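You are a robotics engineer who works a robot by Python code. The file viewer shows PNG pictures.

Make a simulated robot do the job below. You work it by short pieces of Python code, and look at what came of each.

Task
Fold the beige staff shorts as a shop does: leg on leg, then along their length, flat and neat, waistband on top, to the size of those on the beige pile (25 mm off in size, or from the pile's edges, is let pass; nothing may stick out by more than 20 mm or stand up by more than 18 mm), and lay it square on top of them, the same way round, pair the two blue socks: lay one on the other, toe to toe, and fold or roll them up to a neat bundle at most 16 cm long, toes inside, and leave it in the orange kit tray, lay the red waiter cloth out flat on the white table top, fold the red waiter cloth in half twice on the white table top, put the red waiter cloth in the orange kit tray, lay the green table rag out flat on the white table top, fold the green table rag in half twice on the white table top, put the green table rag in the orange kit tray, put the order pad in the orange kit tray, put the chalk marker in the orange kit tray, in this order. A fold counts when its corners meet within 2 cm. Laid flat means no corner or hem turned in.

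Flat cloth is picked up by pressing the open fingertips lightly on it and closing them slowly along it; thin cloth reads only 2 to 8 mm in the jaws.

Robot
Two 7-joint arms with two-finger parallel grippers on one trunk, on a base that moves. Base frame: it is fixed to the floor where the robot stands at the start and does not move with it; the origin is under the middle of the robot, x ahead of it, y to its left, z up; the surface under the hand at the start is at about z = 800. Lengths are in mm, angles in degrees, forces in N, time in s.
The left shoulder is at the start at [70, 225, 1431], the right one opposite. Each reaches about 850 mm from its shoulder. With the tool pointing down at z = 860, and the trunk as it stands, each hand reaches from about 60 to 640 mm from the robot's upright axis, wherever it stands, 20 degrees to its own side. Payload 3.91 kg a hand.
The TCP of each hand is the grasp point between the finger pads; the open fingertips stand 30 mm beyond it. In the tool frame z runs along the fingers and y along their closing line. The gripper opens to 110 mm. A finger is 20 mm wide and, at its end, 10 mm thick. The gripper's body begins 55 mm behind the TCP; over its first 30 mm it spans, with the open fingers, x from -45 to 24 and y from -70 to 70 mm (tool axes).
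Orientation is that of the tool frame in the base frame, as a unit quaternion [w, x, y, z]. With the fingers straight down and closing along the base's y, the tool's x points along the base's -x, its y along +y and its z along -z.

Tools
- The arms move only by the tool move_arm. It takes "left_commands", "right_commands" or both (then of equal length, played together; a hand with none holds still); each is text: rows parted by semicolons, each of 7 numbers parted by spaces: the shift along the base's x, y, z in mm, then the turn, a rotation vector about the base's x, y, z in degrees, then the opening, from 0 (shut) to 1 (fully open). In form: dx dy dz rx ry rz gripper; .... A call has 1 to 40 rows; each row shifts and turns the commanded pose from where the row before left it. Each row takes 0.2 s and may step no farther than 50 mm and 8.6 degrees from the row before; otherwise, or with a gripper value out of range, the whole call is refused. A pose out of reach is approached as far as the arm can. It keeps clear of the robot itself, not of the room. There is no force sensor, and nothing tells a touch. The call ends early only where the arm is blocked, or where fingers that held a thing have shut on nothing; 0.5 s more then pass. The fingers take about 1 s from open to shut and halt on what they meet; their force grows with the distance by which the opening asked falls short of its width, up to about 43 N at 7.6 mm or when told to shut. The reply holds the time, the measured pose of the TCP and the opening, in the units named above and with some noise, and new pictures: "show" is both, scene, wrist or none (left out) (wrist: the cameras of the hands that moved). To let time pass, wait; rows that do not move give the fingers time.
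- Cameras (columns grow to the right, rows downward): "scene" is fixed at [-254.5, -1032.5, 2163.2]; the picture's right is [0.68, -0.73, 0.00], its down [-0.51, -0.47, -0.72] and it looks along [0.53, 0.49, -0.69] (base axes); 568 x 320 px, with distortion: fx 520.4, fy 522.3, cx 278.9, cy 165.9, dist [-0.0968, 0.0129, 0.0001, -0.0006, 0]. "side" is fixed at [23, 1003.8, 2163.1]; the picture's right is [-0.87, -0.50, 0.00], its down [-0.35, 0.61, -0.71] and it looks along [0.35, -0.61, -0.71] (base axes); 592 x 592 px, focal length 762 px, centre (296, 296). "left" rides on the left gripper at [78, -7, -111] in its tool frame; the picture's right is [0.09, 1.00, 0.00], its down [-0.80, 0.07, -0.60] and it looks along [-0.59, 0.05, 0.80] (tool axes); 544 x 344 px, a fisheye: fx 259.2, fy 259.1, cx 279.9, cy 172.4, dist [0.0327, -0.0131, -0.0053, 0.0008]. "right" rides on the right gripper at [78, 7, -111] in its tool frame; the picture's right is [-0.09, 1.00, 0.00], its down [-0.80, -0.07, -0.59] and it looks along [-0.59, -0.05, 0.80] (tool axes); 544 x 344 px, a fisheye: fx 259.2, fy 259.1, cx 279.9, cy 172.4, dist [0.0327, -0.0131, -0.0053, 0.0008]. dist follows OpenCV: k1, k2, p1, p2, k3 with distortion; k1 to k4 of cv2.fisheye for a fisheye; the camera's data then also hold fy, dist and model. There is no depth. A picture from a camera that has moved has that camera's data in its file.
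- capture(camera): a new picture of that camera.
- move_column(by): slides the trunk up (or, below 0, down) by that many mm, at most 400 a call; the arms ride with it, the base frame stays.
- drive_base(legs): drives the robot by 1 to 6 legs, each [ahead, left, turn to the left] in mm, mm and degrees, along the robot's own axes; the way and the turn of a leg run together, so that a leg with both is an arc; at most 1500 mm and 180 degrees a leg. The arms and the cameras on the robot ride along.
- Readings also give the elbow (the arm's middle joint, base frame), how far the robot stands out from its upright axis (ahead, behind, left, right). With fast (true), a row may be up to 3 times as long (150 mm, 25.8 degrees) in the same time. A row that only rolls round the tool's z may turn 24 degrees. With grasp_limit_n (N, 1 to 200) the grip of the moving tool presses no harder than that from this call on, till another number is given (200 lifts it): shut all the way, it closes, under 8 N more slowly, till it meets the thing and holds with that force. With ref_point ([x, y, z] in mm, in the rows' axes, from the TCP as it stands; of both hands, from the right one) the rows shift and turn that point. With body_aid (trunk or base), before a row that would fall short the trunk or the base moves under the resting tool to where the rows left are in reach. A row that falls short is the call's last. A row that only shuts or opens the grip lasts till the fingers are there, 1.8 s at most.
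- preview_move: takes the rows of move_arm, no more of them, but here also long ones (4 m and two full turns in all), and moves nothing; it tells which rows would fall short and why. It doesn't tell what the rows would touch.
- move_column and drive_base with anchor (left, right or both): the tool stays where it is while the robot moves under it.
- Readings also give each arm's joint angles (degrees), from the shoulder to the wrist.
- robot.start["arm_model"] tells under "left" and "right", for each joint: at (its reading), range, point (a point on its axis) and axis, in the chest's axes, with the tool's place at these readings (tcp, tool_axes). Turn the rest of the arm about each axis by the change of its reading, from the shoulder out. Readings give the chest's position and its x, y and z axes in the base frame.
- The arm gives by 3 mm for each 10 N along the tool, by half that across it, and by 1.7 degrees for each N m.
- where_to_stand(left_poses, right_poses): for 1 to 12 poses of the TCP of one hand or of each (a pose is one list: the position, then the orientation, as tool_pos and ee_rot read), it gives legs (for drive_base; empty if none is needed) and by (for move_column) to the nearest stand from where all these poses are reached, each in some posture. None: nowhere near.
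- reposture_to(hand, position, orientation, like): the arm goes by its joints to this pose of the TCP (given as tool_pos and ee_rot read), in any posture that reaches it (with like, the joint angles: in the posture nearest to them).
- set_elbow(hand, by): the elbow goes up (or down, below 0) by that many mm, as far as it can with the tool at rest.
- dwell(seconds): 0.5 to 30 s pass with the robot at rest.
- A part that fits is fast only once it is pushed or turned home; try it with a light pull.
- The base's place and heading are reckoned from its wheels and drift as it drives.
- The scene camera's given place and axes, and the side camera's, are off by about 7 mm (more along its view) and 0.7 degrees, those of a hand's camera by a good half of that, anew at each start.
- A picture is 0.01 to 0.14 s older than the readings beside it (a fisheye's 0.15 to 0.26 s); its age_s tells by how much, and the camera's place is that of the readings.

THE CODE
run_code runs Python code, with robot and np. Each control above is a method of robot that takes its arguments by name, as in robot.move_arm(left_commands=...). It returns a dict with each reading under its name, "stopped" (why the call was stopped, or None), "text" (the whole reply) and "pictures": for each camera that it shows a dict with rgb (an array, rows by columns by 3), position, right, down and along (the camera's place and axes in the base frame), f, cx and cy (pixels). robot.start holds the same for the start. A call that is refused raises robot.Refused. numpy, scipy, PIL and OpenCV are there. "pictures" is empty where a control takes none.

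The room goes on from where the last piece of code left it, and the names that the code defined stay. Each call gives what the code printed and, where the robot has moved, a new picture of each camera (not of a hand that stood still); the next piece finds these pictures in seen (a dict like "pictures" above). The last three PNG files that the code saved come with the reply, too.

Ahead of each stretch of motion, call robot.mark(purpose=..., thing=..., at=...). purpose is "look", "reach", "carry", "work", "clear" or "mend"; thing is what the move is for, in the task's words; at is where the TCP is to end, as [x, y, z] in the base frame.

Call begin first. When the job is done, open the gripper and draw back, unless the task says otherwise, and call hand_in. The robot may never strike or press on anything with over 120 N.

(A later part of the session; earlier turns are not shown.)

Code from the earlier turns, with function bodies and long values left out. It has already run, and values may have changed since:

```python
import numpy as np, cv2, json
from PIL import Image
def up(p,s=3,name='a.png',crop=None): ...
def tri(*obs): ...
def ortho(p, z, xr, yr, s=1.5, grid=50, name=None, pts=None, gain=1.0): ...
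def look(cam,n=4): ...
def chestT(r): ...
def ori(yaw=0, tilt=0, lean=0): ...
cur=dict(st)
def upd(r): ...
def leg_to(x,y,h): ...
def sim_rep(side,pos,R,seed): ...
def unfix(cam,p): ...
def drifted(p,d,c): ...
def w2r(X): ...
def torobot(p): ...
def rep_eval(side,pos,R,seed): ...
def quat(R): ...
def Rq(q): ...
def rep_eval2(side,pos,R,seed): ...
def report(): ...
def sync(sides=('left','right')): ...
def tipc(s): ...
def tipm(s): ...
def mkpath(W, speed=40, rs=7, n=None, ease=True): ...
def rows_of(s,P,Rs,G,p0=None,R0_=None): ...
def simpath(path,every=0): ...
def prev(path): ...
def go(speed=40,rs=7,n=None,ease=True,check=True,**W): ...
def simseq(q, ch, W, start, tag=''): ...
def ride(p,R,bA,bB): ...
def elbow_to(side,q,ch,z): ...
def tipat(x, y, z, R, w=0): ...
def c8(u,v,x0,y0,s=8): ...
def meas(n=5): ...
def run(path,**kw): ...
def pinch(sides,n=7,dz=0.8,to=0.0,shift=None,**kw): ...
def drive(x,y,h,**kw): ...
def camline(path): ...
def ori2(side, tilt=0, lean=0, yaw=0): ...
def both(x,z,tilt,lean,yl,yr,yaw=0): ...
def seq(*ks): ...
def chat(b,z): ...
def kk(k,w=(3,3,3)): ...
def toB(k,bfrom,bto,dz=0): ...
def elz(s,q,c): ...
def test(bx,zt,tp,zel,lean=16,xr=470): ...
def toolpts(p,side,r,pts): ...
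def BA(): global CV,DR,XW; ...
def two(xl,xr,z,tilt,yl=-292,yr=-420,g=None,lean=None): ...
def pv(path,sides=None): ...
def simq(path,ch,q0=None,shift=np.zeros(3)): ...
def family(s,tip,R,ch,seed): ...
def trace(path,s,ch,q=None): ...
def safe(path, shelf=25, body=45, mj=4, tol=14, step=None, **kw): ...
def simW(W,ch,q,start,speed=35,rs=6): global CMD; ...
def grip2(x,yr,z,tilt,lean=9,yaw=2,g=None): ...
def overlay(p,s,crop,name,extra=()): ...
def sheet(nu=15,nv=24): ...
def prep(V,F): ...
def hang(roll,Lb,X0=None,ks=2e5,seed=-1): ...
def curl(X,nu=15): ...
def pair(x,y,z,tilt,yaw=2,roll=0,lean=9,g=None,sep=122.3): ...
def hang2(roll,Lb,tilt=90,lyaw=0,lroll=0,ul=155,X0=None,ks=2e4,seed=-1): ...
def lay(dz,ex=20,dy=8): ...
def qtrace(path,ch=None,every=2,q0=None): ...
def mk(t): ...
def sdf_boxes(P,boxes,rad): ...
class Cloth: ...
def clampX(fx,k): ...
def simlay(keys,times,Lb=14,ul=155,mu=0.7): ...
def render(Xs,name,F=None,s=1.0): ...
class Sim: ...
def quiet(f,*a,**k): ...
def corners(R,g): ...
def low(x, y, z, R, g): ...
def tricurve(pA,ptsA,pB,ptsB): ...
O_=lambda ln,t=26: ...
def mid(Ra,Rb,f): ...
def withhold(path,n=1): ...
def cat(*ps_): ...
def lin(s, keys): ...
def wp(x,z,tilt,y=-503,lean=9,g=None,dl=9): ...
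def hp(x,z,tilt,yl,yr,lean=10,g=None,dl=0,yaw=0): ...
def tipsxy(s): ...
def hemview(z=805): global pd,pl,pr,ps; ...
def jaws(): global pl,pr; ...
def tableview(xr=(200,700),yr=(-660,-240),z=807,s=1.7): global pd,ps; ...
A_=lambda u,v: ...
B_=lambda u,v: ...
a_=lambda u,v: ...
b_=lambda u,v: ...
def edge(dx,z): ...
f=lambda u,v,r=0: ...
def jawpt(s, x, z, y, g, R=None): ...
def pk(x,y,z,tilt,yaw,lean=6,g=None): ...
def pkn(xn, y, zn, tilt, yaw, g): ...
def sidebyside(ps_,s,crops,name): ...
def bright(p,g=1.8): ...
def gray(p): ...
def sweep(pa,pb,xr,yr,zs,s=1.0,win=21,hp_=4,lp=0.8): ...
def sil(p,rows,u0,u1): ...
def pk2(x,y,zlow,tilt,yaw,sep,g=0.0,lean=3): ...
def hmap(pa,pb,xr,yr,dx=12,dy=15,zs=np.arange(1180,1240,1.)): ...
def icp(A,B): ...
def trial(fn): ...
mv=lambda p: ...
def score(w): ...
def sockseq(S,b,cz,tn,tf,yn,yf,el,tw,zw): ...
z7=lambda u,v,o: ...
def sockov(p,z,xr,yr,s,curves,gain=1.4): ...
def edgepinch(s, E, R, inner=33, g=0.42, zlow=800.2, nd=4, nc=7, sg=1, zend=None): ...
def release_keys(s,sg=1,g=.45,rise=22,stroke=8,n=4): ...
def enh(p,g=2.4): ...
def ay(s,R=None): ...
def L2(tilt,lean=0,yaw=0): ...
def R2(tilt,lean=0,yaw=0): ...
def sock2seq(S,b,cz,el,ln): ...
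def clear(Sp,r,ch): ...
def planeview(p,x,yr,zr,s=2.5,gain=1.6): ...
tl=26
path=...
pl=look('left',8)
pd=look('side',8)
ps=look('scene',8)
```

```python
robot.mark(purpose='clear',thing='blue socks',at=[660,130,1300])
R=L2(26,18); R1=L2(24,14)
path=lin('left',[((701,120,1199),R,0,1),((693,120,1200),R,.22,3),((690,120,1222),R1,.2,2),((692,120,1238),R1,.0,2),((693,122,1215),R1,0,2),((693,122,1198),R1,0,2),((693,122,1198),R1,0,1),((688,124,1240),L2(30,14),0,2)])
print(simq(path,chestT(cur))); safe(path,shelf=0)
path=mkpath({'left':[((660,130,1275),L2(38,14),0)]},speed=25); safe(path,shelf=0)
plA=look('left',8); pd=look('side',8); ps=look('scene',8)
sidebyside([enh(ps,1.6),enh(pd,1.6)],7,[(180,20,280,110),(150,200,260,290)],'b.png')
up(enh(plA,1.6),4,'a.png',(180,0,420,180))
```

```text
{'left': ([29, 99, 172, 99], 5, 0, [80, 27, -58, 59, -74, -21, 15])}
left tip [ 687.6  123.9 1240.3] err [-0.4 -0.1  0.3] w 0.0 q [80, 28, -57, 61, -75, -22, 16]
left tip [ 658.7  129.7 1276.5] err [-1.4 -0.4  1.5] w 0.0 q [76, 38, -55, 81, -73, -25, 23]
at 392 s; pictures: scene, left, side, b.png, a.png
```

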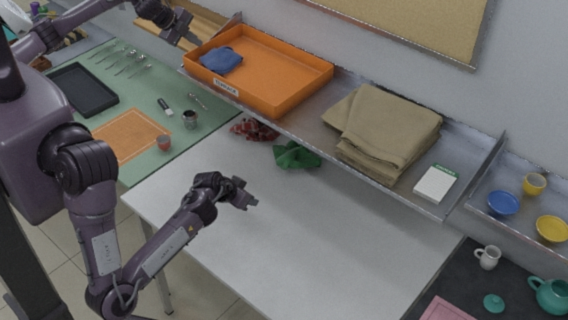

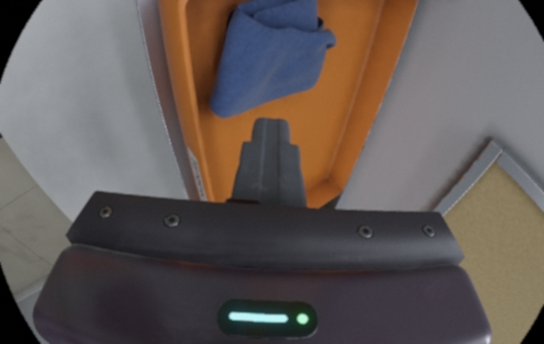

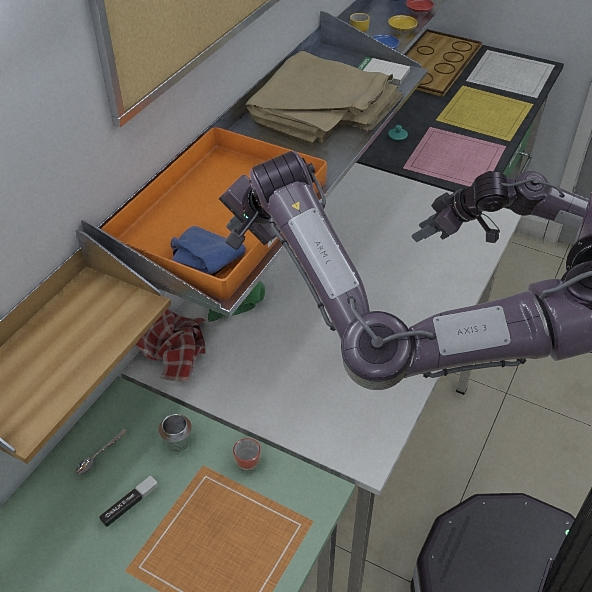

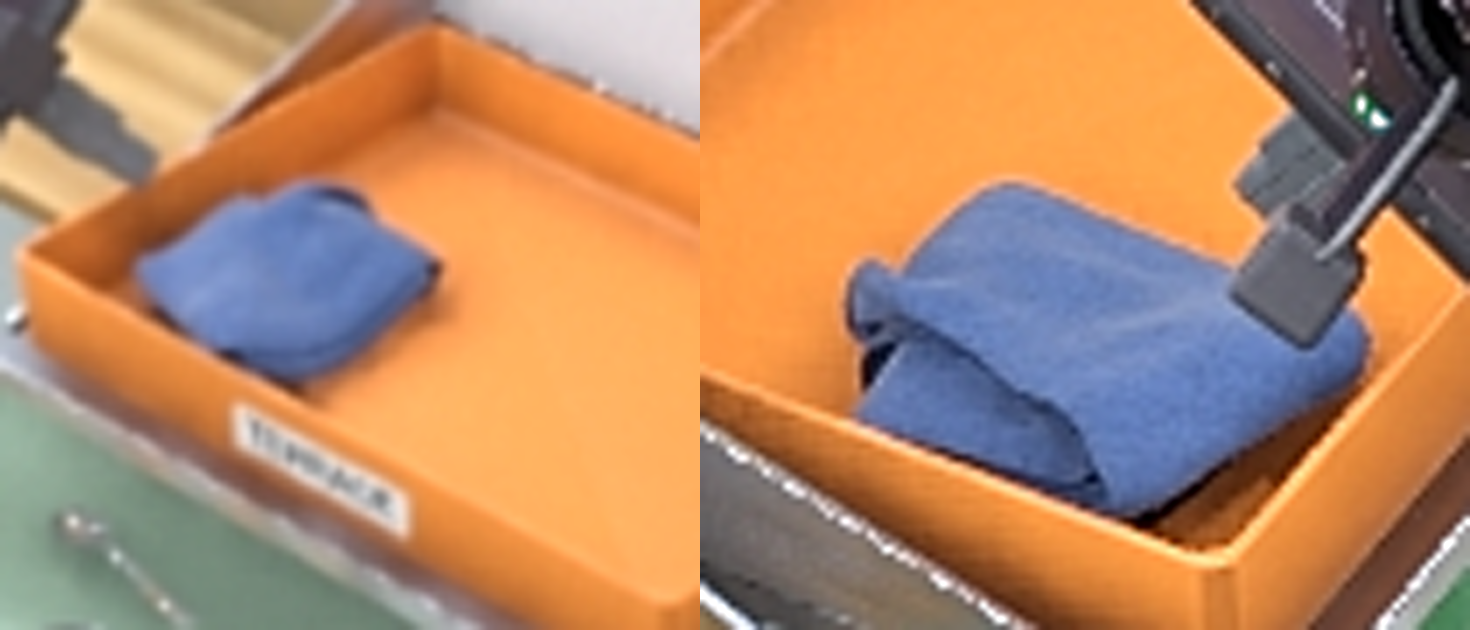

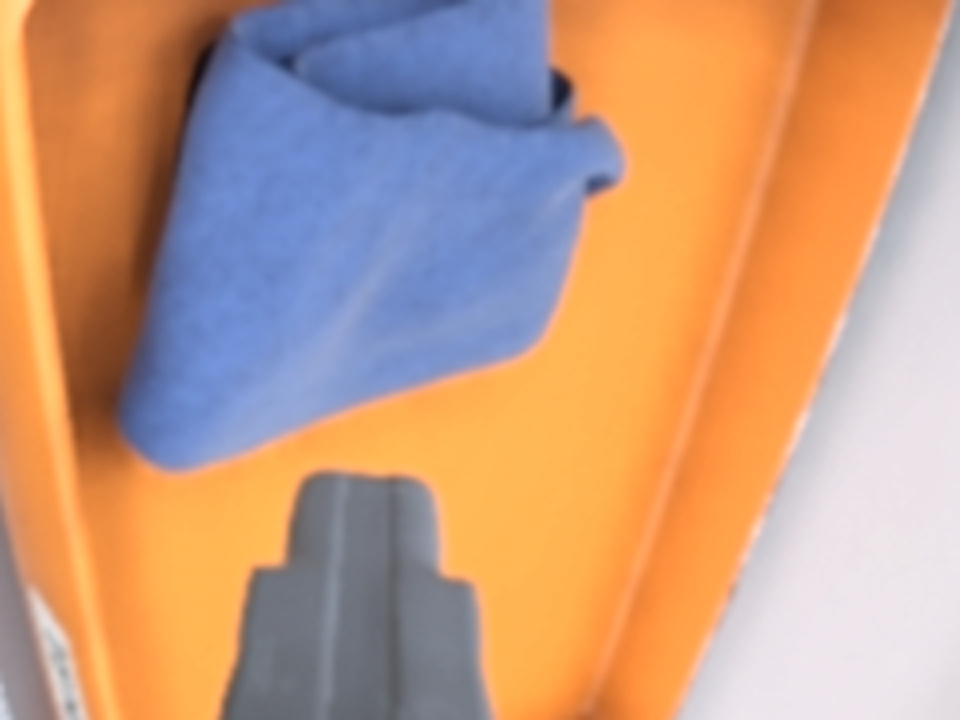

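```python
Image.fromarray(np.hstack([ortho(p,1188,(610,860),(20,240),2.4,25,gain=1.3) for p in(plA,ps,pd)])).save('a.png')
for nm,p in(('left',plA),('scene',ps),('side',pd)):
    im=ortho(p,1188,(610,860),(20,240),2,0).astype(int); m=((im[...,2]-im[...,0])>15).astype(np.uint8)
    cs,_=cv2.findContours(m,cv2.RETR_EXTERNAL,cv2.CHAIN_APPROX_NONE); c=max(cs,key=cv2.contourArea); h=cv2.convexHull(c)[:,0]/2
    print(nm,np.round(cv2.minAreaRect(c)[1])/2,np.linalg.norm(h[:,None]-h[None],axis=2).max().round())
ps=look('scene',12); pd=look('side',12); pr=look('right',12)
sidebyside([enh(ps,1.7),enh(pd,1.7)],7,[(220,100,330,210),(125,275,275,385)],'b.png')
up(enh(pr,2),7,'c.png',(300,70,490,160))
```

```text
left [108.  146.5] 153.0
scene [132.5 131. ] 161.0
side [139.   99.5] 143.0
at 392 s; pictures: a.png, b.png, c.png
```

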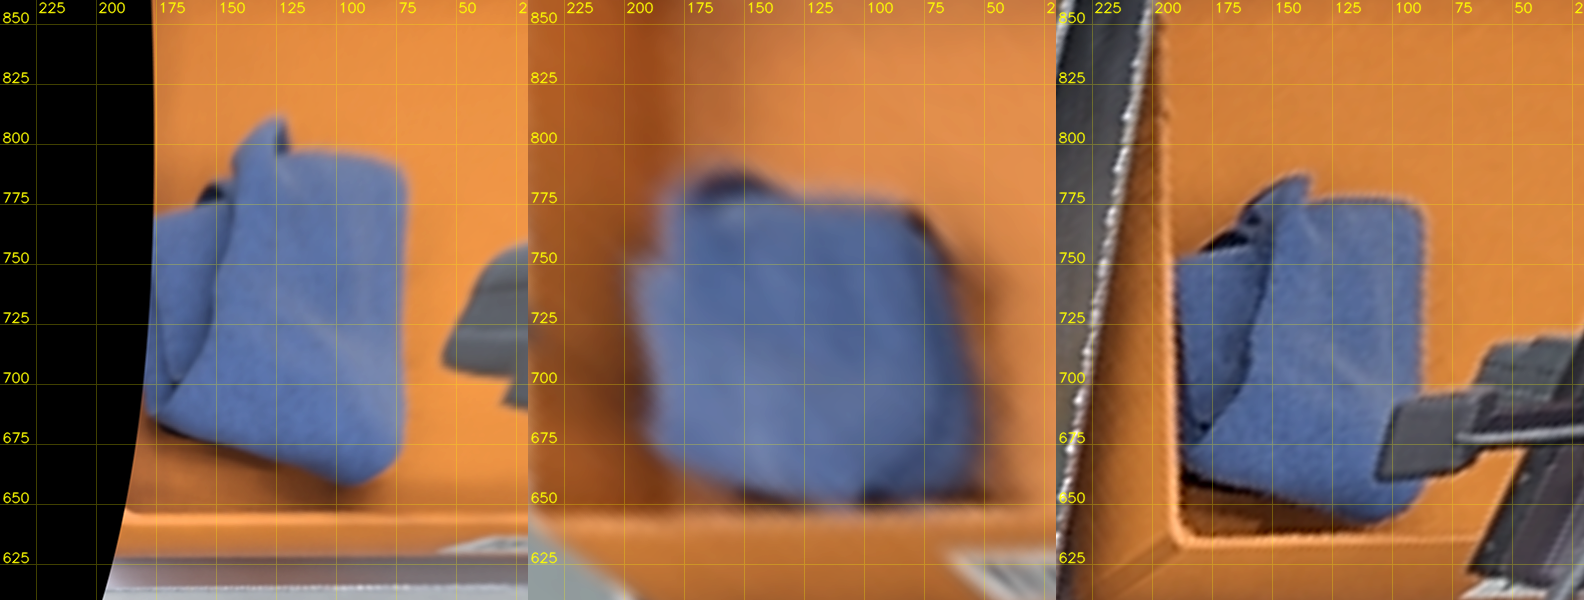

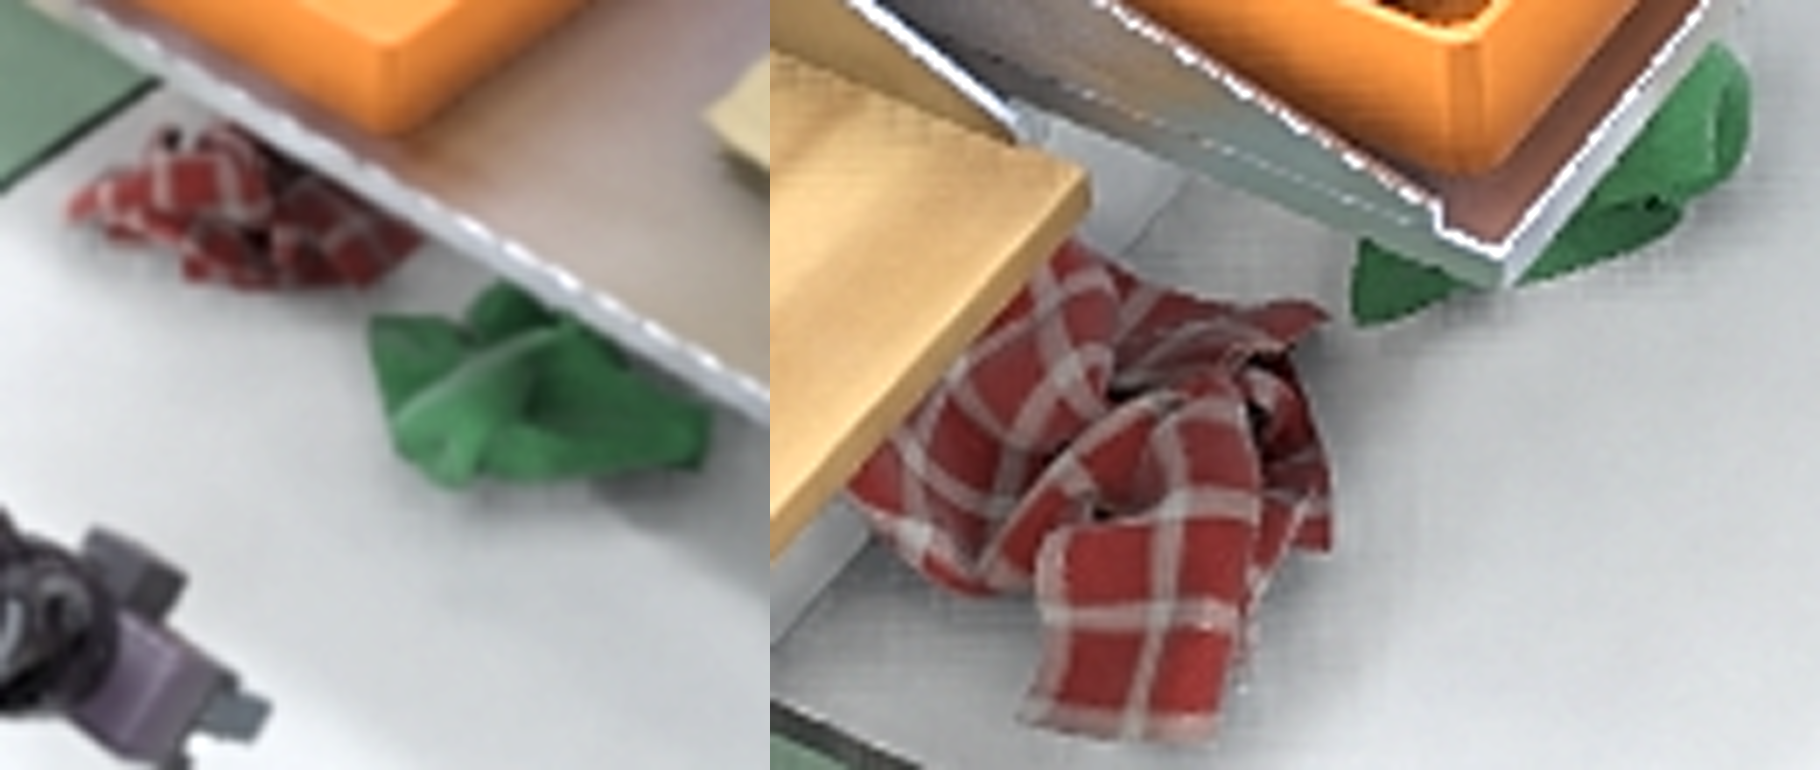

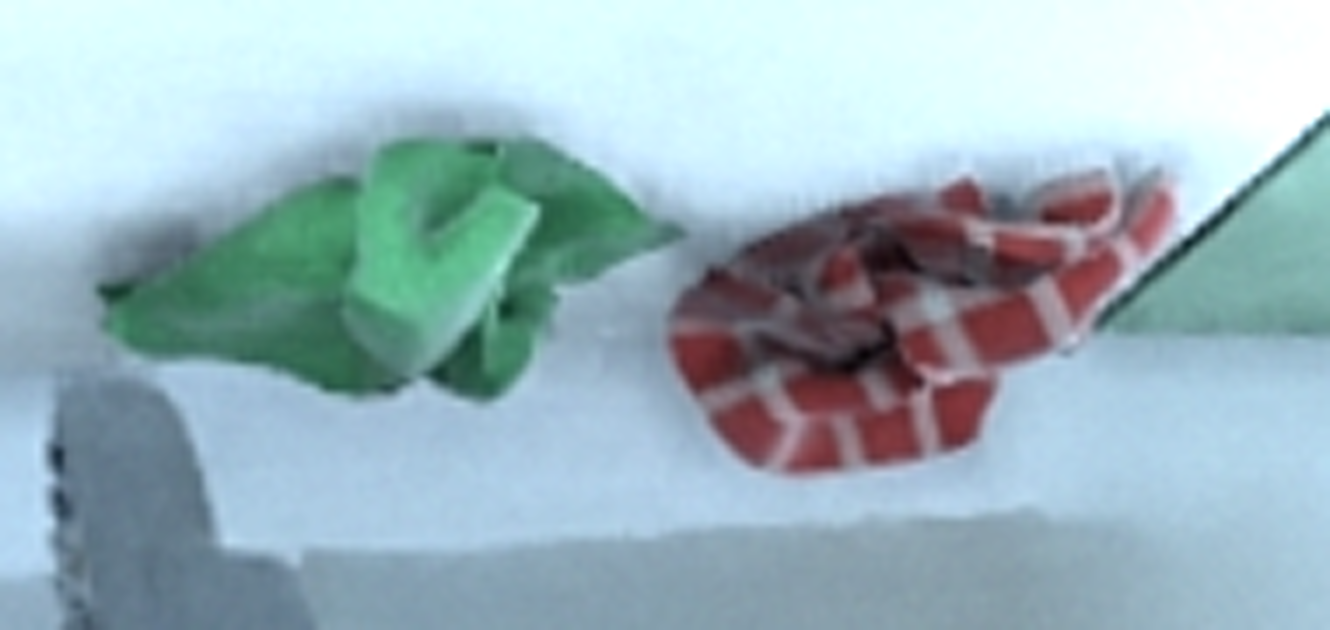

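```python
def redseq(S,b,cz,tl,el=0):
    S.arms({'left':[((560,140,1280),L2(45,10),.3),((500,150,1200),ori(-55,45),.4)]},'back')
    S.col(cz)
    S.arms({'left':[((520,160,930),ori(-10,tl),.4)]},'down')
    if el: S.elbow('left',el)
    S.drive(*b)
    S.arms({'left':[((760,180,870),ori(0,tl),.4),((835,190,815),ori(0,tl),.4)]},'in')
for b in((90,0,0),(130,-20,0),(60,0,0)):
  for cz in(-160,-190):
    for el in(0,1100):
      w,log=quiet(trial,lambda S:redseq(S,b,cz,42,el)); print(b,cz,el,w)
S=Sim(); redseq(S,(100,-10,0),-170,42)
```

```text
(90, 0, 0) -160 0 {'shelf': 27, 'table': 39, 'body': 99, 'mj': 6, 'err': 0, 'gap': 296}
(90, 0, 0) -160 1100 {'shelf': 35, 'table': 39, 'body': 99, 'mj': 6, 'err': 0, 'gap': 296}
(90, 0, 0) -190 0 {'shelf': 22, 'table': 39, 'body': 99, 'mj': 6, 'err': 0, 'gap': 309}
(90, 0, 0) -190 1100 {'shelf': 24, 'table': 39, 'body': 99, 'mj': 6, 'err': 0, 'gap': 309}
(130, -20, 0) -160 0 {'shelf': 18, 'table': 39, 'body': 99, 'mj': 6, 'err': 0, 'gap': 296}
(130, -20, 0) -160 1100 {'shelf': 20, 'table': 39, 'body': 99, 'mj': 6, 'err': 0, 'gap': 296}
(130, -20, 0) -190 0 {'shelf': 12, 'table': 39, 'body': 99, 'mj': 6, 'err': 0, 'gap': 309}
(130, -20, 0) -190 1100 {'shelf': 14, 'table': 39, 'body': 99, 'mj': 6, 'err': 0, 'gap': 309}
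(60, 0, 0) -160 0 {'shelf': 29, 'table': 39, 'body': 99, 'mj': 6, 'err': 0, 'gap': 296}
(60, 0, 0) -160 1100 {'shelf': 36, 'table': 39, 'body': 99, 'mj': 6, 'err': 0, 'gap': 296}
(60, 0, 0) -190 0 {'shelf': 25, 'table': 39, 'body': 99, 'mj': 6, 'err': 0, 'gap': 309}
(60, 0, 0) -190 1100 {'shelf': 28, 'table': 39, 'body': 99, 'mj': 6, 'err': 0, 'gap': 309}
back l [500, 150, 1200] ([107, 99, 263, 99], 6, 0, [45, 64, -40, 109, -61, 1, 68]) elb [138, 463, 1348] gap 310
col l [500, 150, 1030] ([67, 99, 372, 99], 23, 0, [45, 64, -40, 109, -61, 1, 68]) elb [138, 463, 1178] gap 310
col r [440, -290, 865] ([184, 98, 476, 99], 22, 0, [-20, 17, 5, 122, -24, -58, 34]) elb [-52, -341, 993] gap 310
down l [520, 160, 930] ([71, 99, 373, 99], 24, 0, [34, 55, -47, 113, -46, -46, 96]) elb [141, 436, 1124] gap 304
drive l [663, 177, 930] ([45, 99, 251, 99], 31, 0, [34, 55, -47, 113, -46, -46, 96]) elb [285, 453, 1124] gap 304
drive r [583, -273, 865] ([143, 98, 334, 99], 22, 0, [-20, 17, 5, 122, -24, -58, 34]) elb [91, -323, 993] gap 304
in l [835, 190, 815] ([23, 39, 81, 99], 34, 0, [48, 26, -59, 58, -22, -35, 75]) elb [383, 332, 1091] gap 310
at 392 s; pictures: none, as the robot has not moved
```

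```python
robot.mark(purpose='reach',thing='red waiter cloth',at=[810,185,840])
path=mkpath({'left':[((560,140,1280),L2(45,10),.3),((500,150,1200),ori(-55,45),.4)]},speed=38); safe(path)
upd(robot.move_column(by=-160)); sync()
path=mkpath({'left':[((530,160,930),ori(-10,45),.4)]},speed=38); safe(path)
drive(75,-15,0)
path=mkpath({'left':[((745,165,890),ori(0,42),.4)]},speed=30); print(simq(path,chestT(cur))); safe(path,step=4)
pl=look('left',12); pr=look('right',8); up(enh(pl,1.5),4,'a.png',(100,0,440,210))
```

```text
left tip [ 499.5  149.7 1201.6] err [-0.6 -0.4  1.6] w 42.0 q [52, 69, -49, 111, -56, 4, 71]
left tip [529.9 158.9 929.6] err [-0.  -1.1 -0.3] w 42.0 q [38, 58, -57, 113, -34, -45, 93]
left [628.3, 171.8, 950.7] w 42.0 q [38.0, 58.4, -56.9, 112.9, -34.0, -44.5, 93.0]
right [537.6, -280.3, 898.7] w 33.4 q [-20.2, 16.9, 4.7, 121.8, -24.5, -58.5, 33.4]
base [76.8, -14.3, -0.6] chest [80.0, -17.3, 1278.2] t 402.7
{'left': ([12, 99, 171, 99], 35, 0, [46, 39, -58, 85, -34, -47, 91])}
{'left': ([12, 99, 171, 99], 35, 0, [46, 39, -58, 85, -34, -47, 91])}
Traceback (most recent call last):
  File "code215", line 6, in <module>
    path=mkpath({'left':[((745,165,890),ori(0,42),.4)]},speed=30); print(simq(path,chestT(cur))); safe(path,step=4)
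                                                                                                  ~~~~^^^^^^^^^^^^^
  File "code59", line 6, in safe
    if bad: print(o); raise RuntimeError('margins')
                      ^^^^^^^^^^^^^^^^^^^^^^^^^^^^^
RuntimeError: margins
at 403 s; pictures: scene, right, left, side
```

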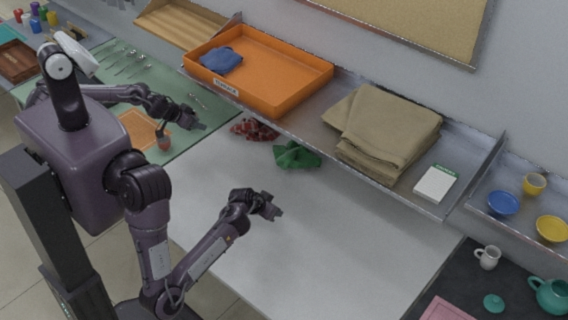

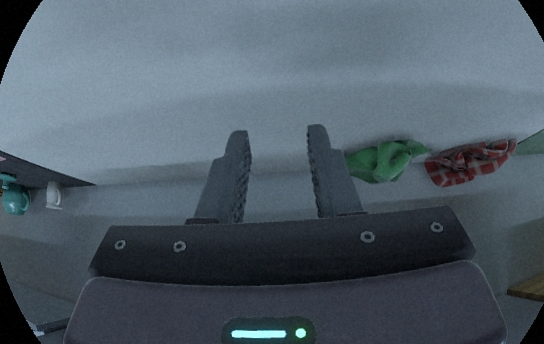

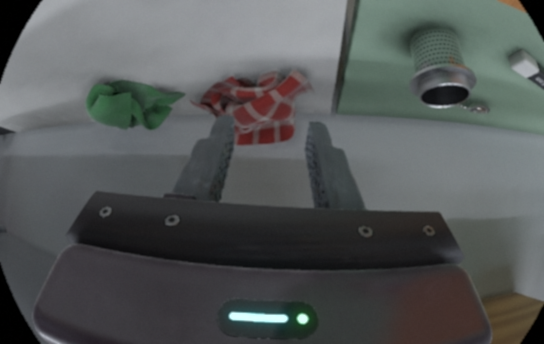

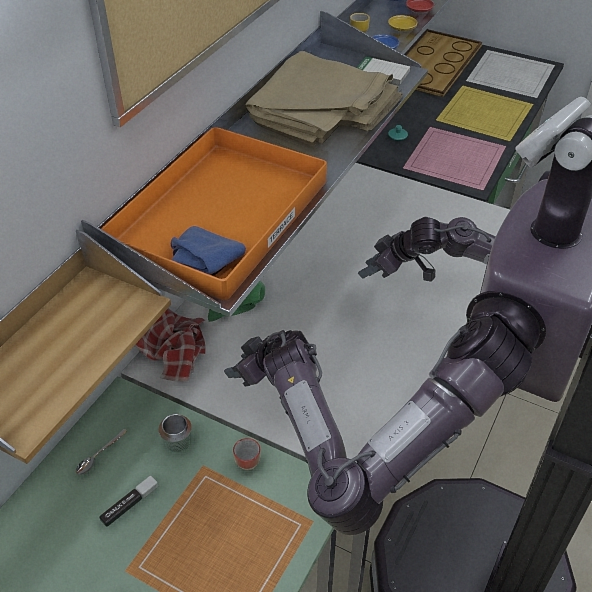

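```python
pl0=look('left',12); pd=look('side',12); ps=look('scene',12)
up(enh(pl0,1.5),9,'a.png',(180,55,330,155))
Image.fromarray(np.hstack([ortho(p,815,(720,950),(-20,240),2.4,25,gain=1.5) for p in(pl0,ps,pd)])).save('b.png')
for z,tl in((865,45),(870,50),(860,40)):
    print(z,tl,simq(mkpath({'left':[((755,165,z),ori(0,tl),.4)]},speed=30),chestT(cur)))
```

```text
865 45 {'left': ([45, 81, 163, 99], 35, 0, [44, 38, -62, 82, -22, -45, 84])}
870 50 {'left': ([60, 72, 167, 99], 34, 0, [43, 40, -65, 84, -12, -45, 80])}
860 40 {'left': ([25, 89, 160, 99], 35, 0, [46, 36, -60, 78, -32, -45, 88])}
at 403 s; pictures: a.png, b.png
```

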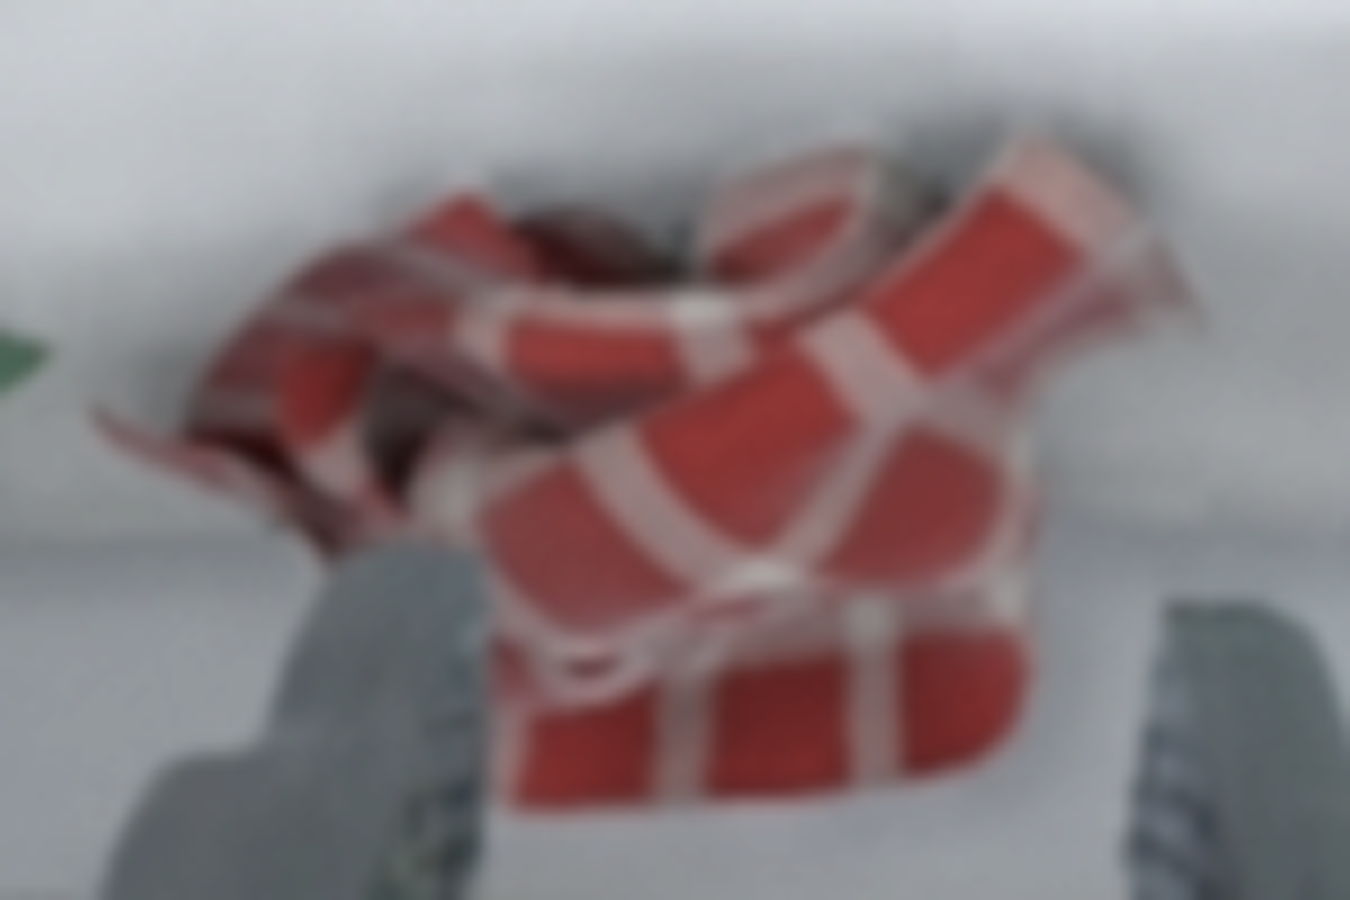

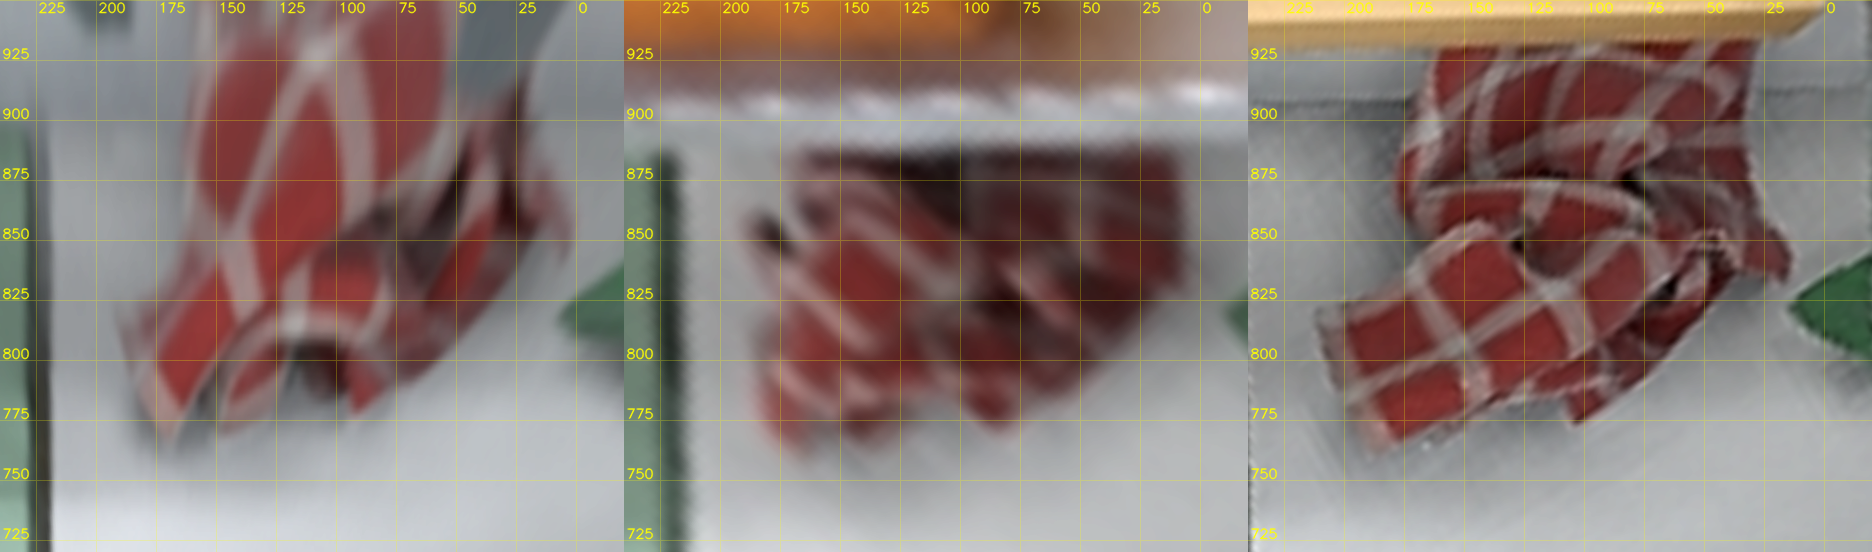

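```python
path=mkpath({'left':[((775,180,862),ori(0,44),.4)]},speed=28); print(simq(path,chestT(cur))); safe(path,step=4)
pl1=look('left',12); up(enh(pl1,1.7),5,'a.png',(90,10,370,200))
pd=look('side',12); up(enh(pd,1.7),10,'b.png',(125,295,225,390))
```

```text
{'left': ([34, 81, 143, 99], 35, 0, [46, 36, -61, 76, -25, -42, 83])}
left tip [728.4 175.5 887.2] err [ 0.1 -0.1  0.1] w 42.0 q [41, 45, -58, 92, -28, -44, 86]
left tip [775.4 179.3 861.6] err [ 0.3 -0.6 -0.4] w 42.0 q [46, 37, -61, 77, -25, -42, 83]
at 405 s; pictures: scene, left, side, a.png, b.png
```

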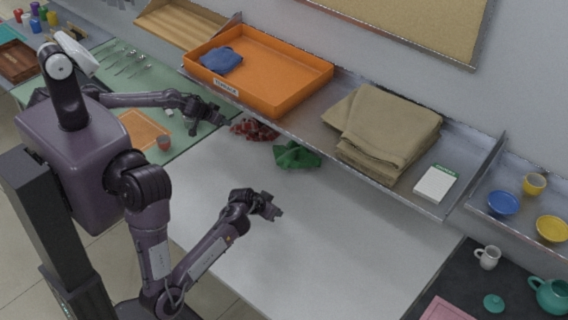

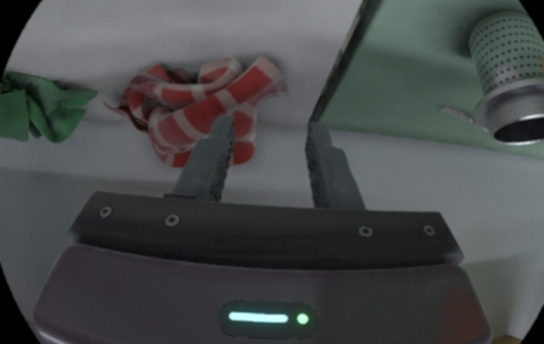

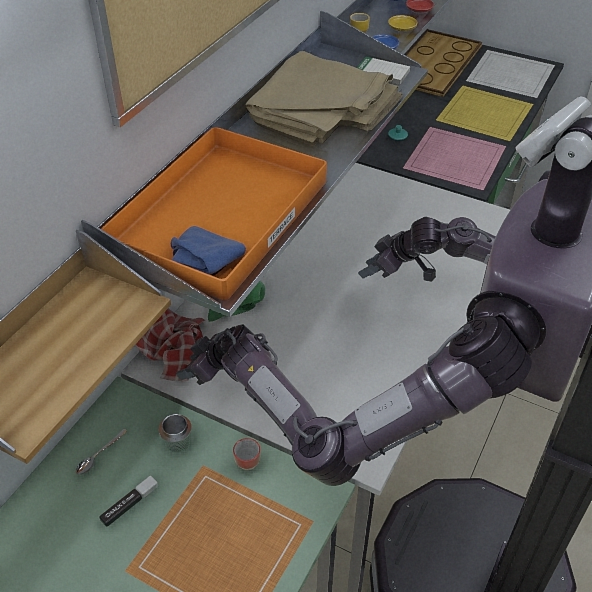

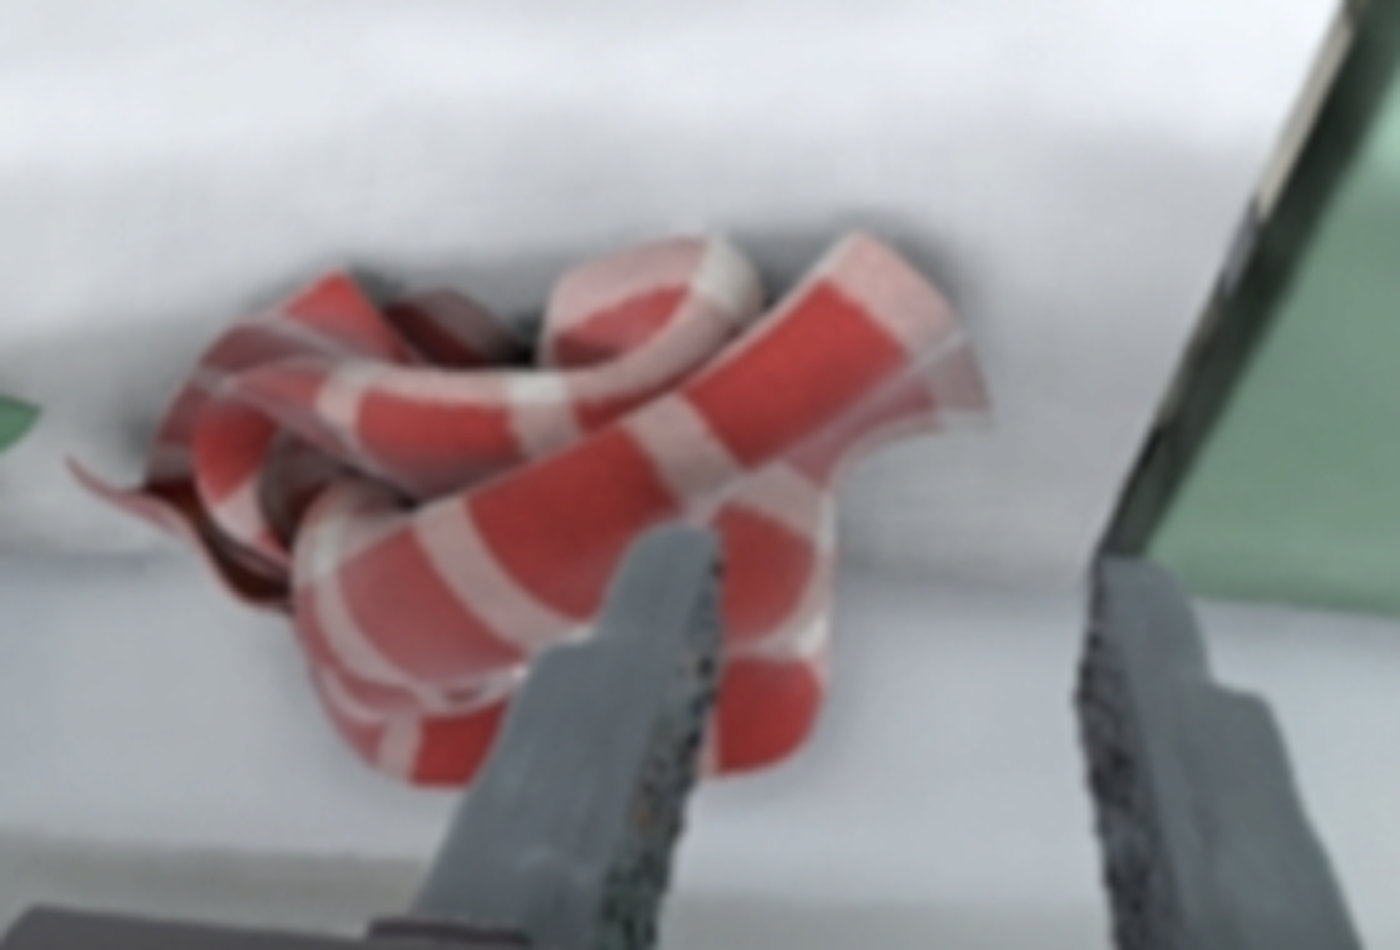

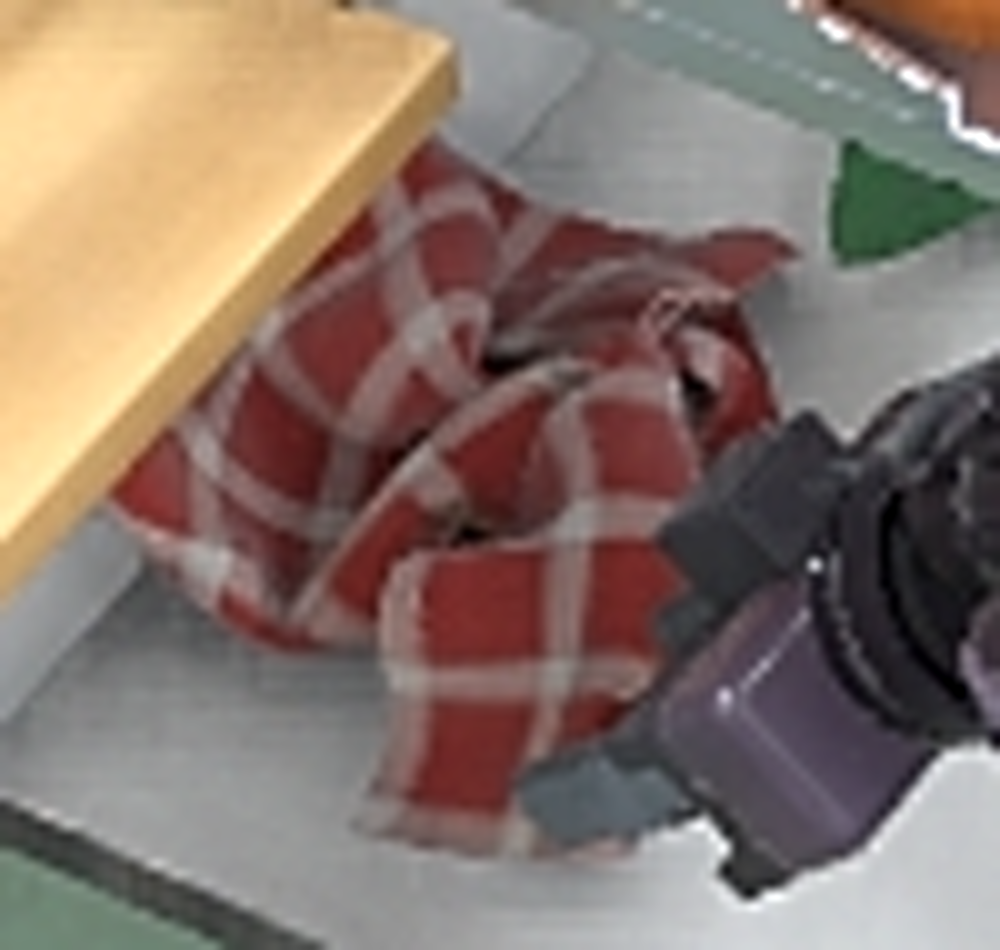

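```python
print('corner',tri((pl1,288.2,94.6),(pl0,313.4,91.2)),tri((pl1,288.2,94.6),(pd,159.6,377.4)))
print('near',tri((pl1,261.6,56),(pl0,294.5,68.5)))
print('arch',tri((pl1,282,74.6),(pl0,307.9,79.6)),tri((pl1,282,74.6),(pd,176,379.8)))
print('far edge 1 period in',tri((pl1,255.6,109),(pl0,294.5,103.5)),tri((pl1,255.6,109),(pd,163.6,362.3)))
print('red corner',tri((pl1,103.2,101.2),(pl0,190.1,99.9)),tri((pl1,103.2,101.2),(pd,204.6,319.6)))
print('red tip',tri((pl1,158.5,63.6),(pl0,231.5,75.6)))
overlay(pd,8,(150,330,240,395),'a.png')
```

```text
corner (array([829.1, 192.2, 810.5]), [0.6, 0.6]) (array([833.1, 197.5, 802.2]), [6.8, 6.8])
near (array([791.3, 168.6, 798.4]), [0.5, 0.5])
arch (array([794.5, 185. , 812. ]), [0.5, 0.5]) (array([793.5, 188.7, 807. ]), [5.9, 5.9])
far edge 1 period in (array([1005.3,  154.1,  750. ]), [1.2, 1.2]) (array([840.1, 168.7, 817.4]), [4.3, 4.3])
red corner (array([861. ,  -5.8, 805.3]), [0.4, 0.4]) (array([830.8,  18.2, 818.7]), [0.1, 0.1])
red tip (array([817.4,  77.4, 790.1]), [0.7, 0.7])
at 405 s; pictures: a.png
```

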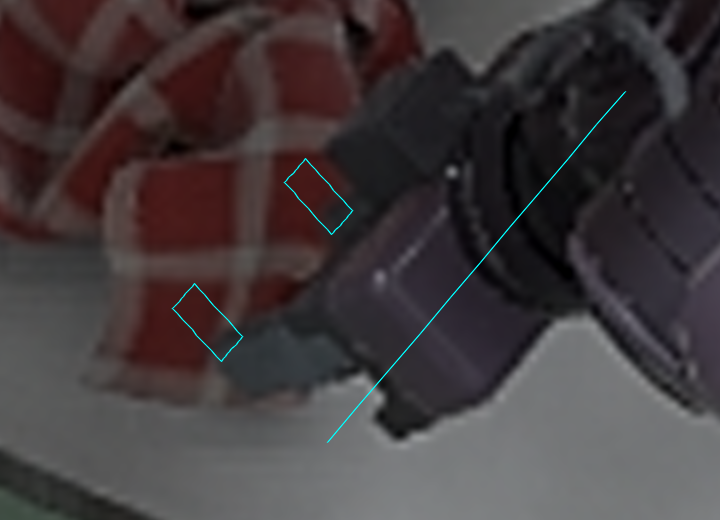

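```python
def shifted(p,d):
    q=dict(p); q['position']=np.array(p['position'])+np.array([d[0],d[1],0.]); return q
pdo=shifted(pd,(15,-12)); print(tri((pl1,288.2,94.6),(pdo,159.6,377.4)),tri((pl1,282,74.6),(pdo,176,379.8)))
Rg=ori(10,40,-2)
ks=edgepinch('left',(833,193),Rg,inner=24,g=.34,zlow=800.2,nd=4,nc=6)
path=lin('left',[(ks[0][0]+[-14,0,14],Rg,.34,3)]+[ks[0][:3]+(2,)]+ks[1:])
print(simq(path,chestT(cur)))
first={'left':tuple(x[:7] for x in path['left'])}; rest={'left':tuple(x[7:] for x in path['left'])}
safe(first,shelf=20)
pl=look('left',8); up(enh(pl,1.7),5,'a.png',(130,30,400,210))
```

```text
(array([842.7, 193.2, 802.9]), [0.0, 0.0]) (array([803. , 184.3, 807.4]), [1.1, 1.1])
{'left': ([40, 37, 78, 99], 38, 0, [53, 16, -61, 41, -21, -36, 81])}
left tip [834.6 187.7 810. ] err [0.5 0.1 2.2] w 39.1 q [51, 20, -60, 46, -21, -36, 80]
at 407 s; pictures: scene, left, side, a.png
```

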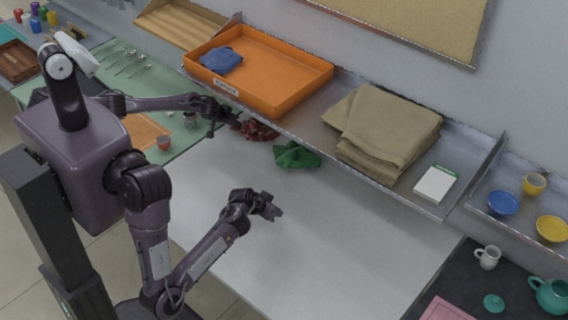

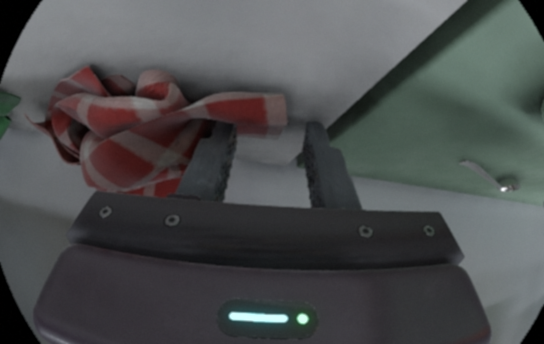

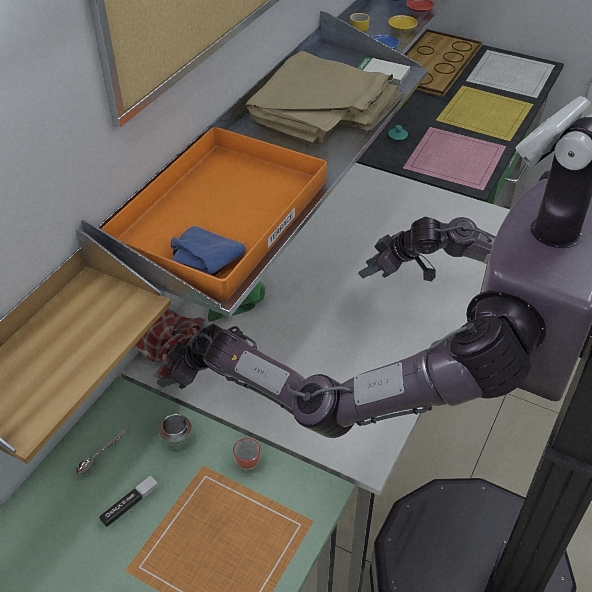

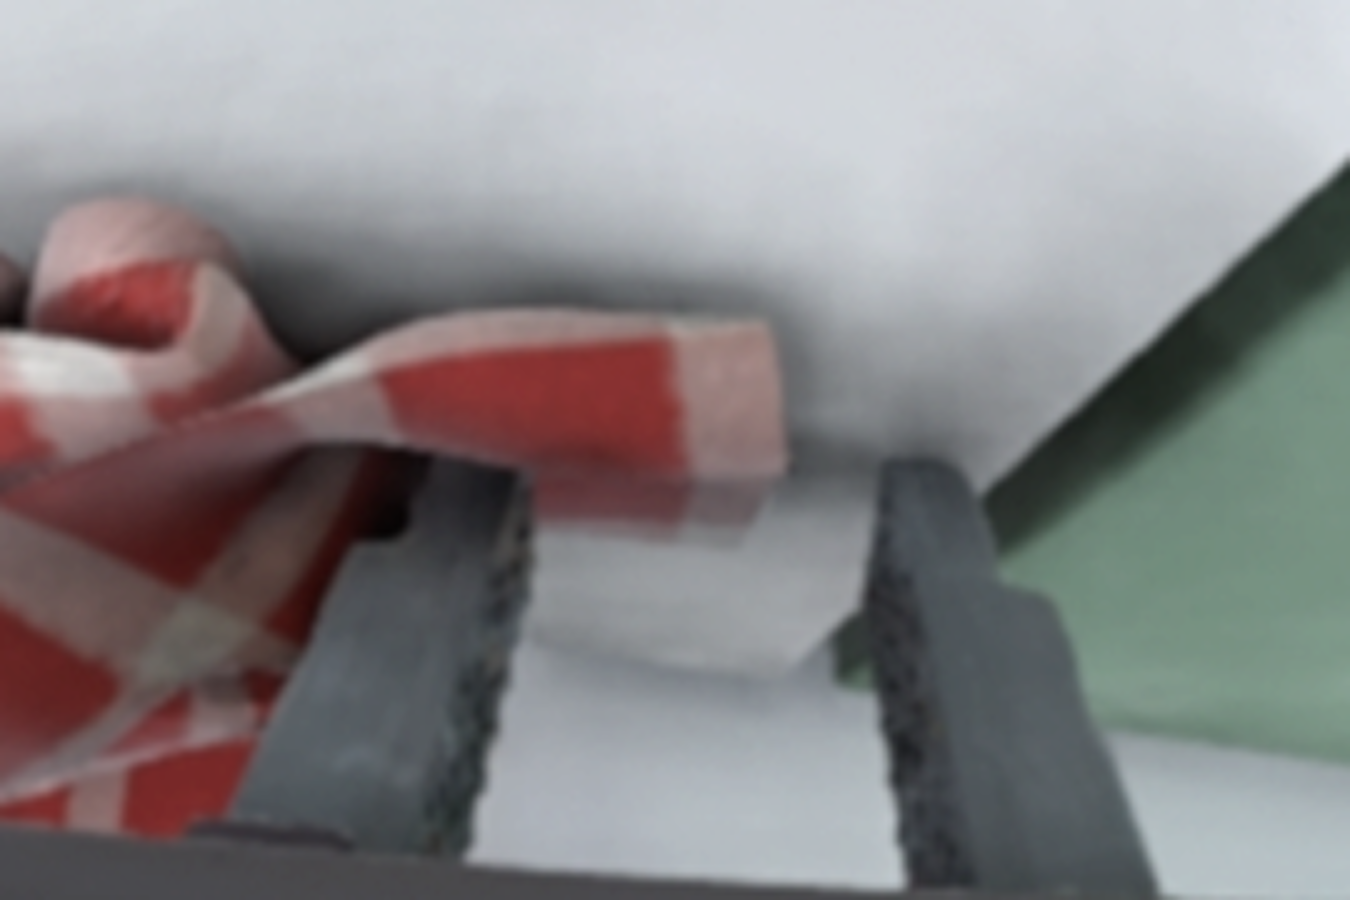

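```python
safe(rest,shelf=20)
pl=look('left',8); up(enh(pl,1.7),5,'a.png',(130,30,400,210))
```

```text
left tip [837.1 172.  808.6] err [0.3 0.7 0.1] w 1.9 q [52, 17, -60, 44, -20, -37, 80]
at 410 s; pictures: scene, left, side, a.png
```

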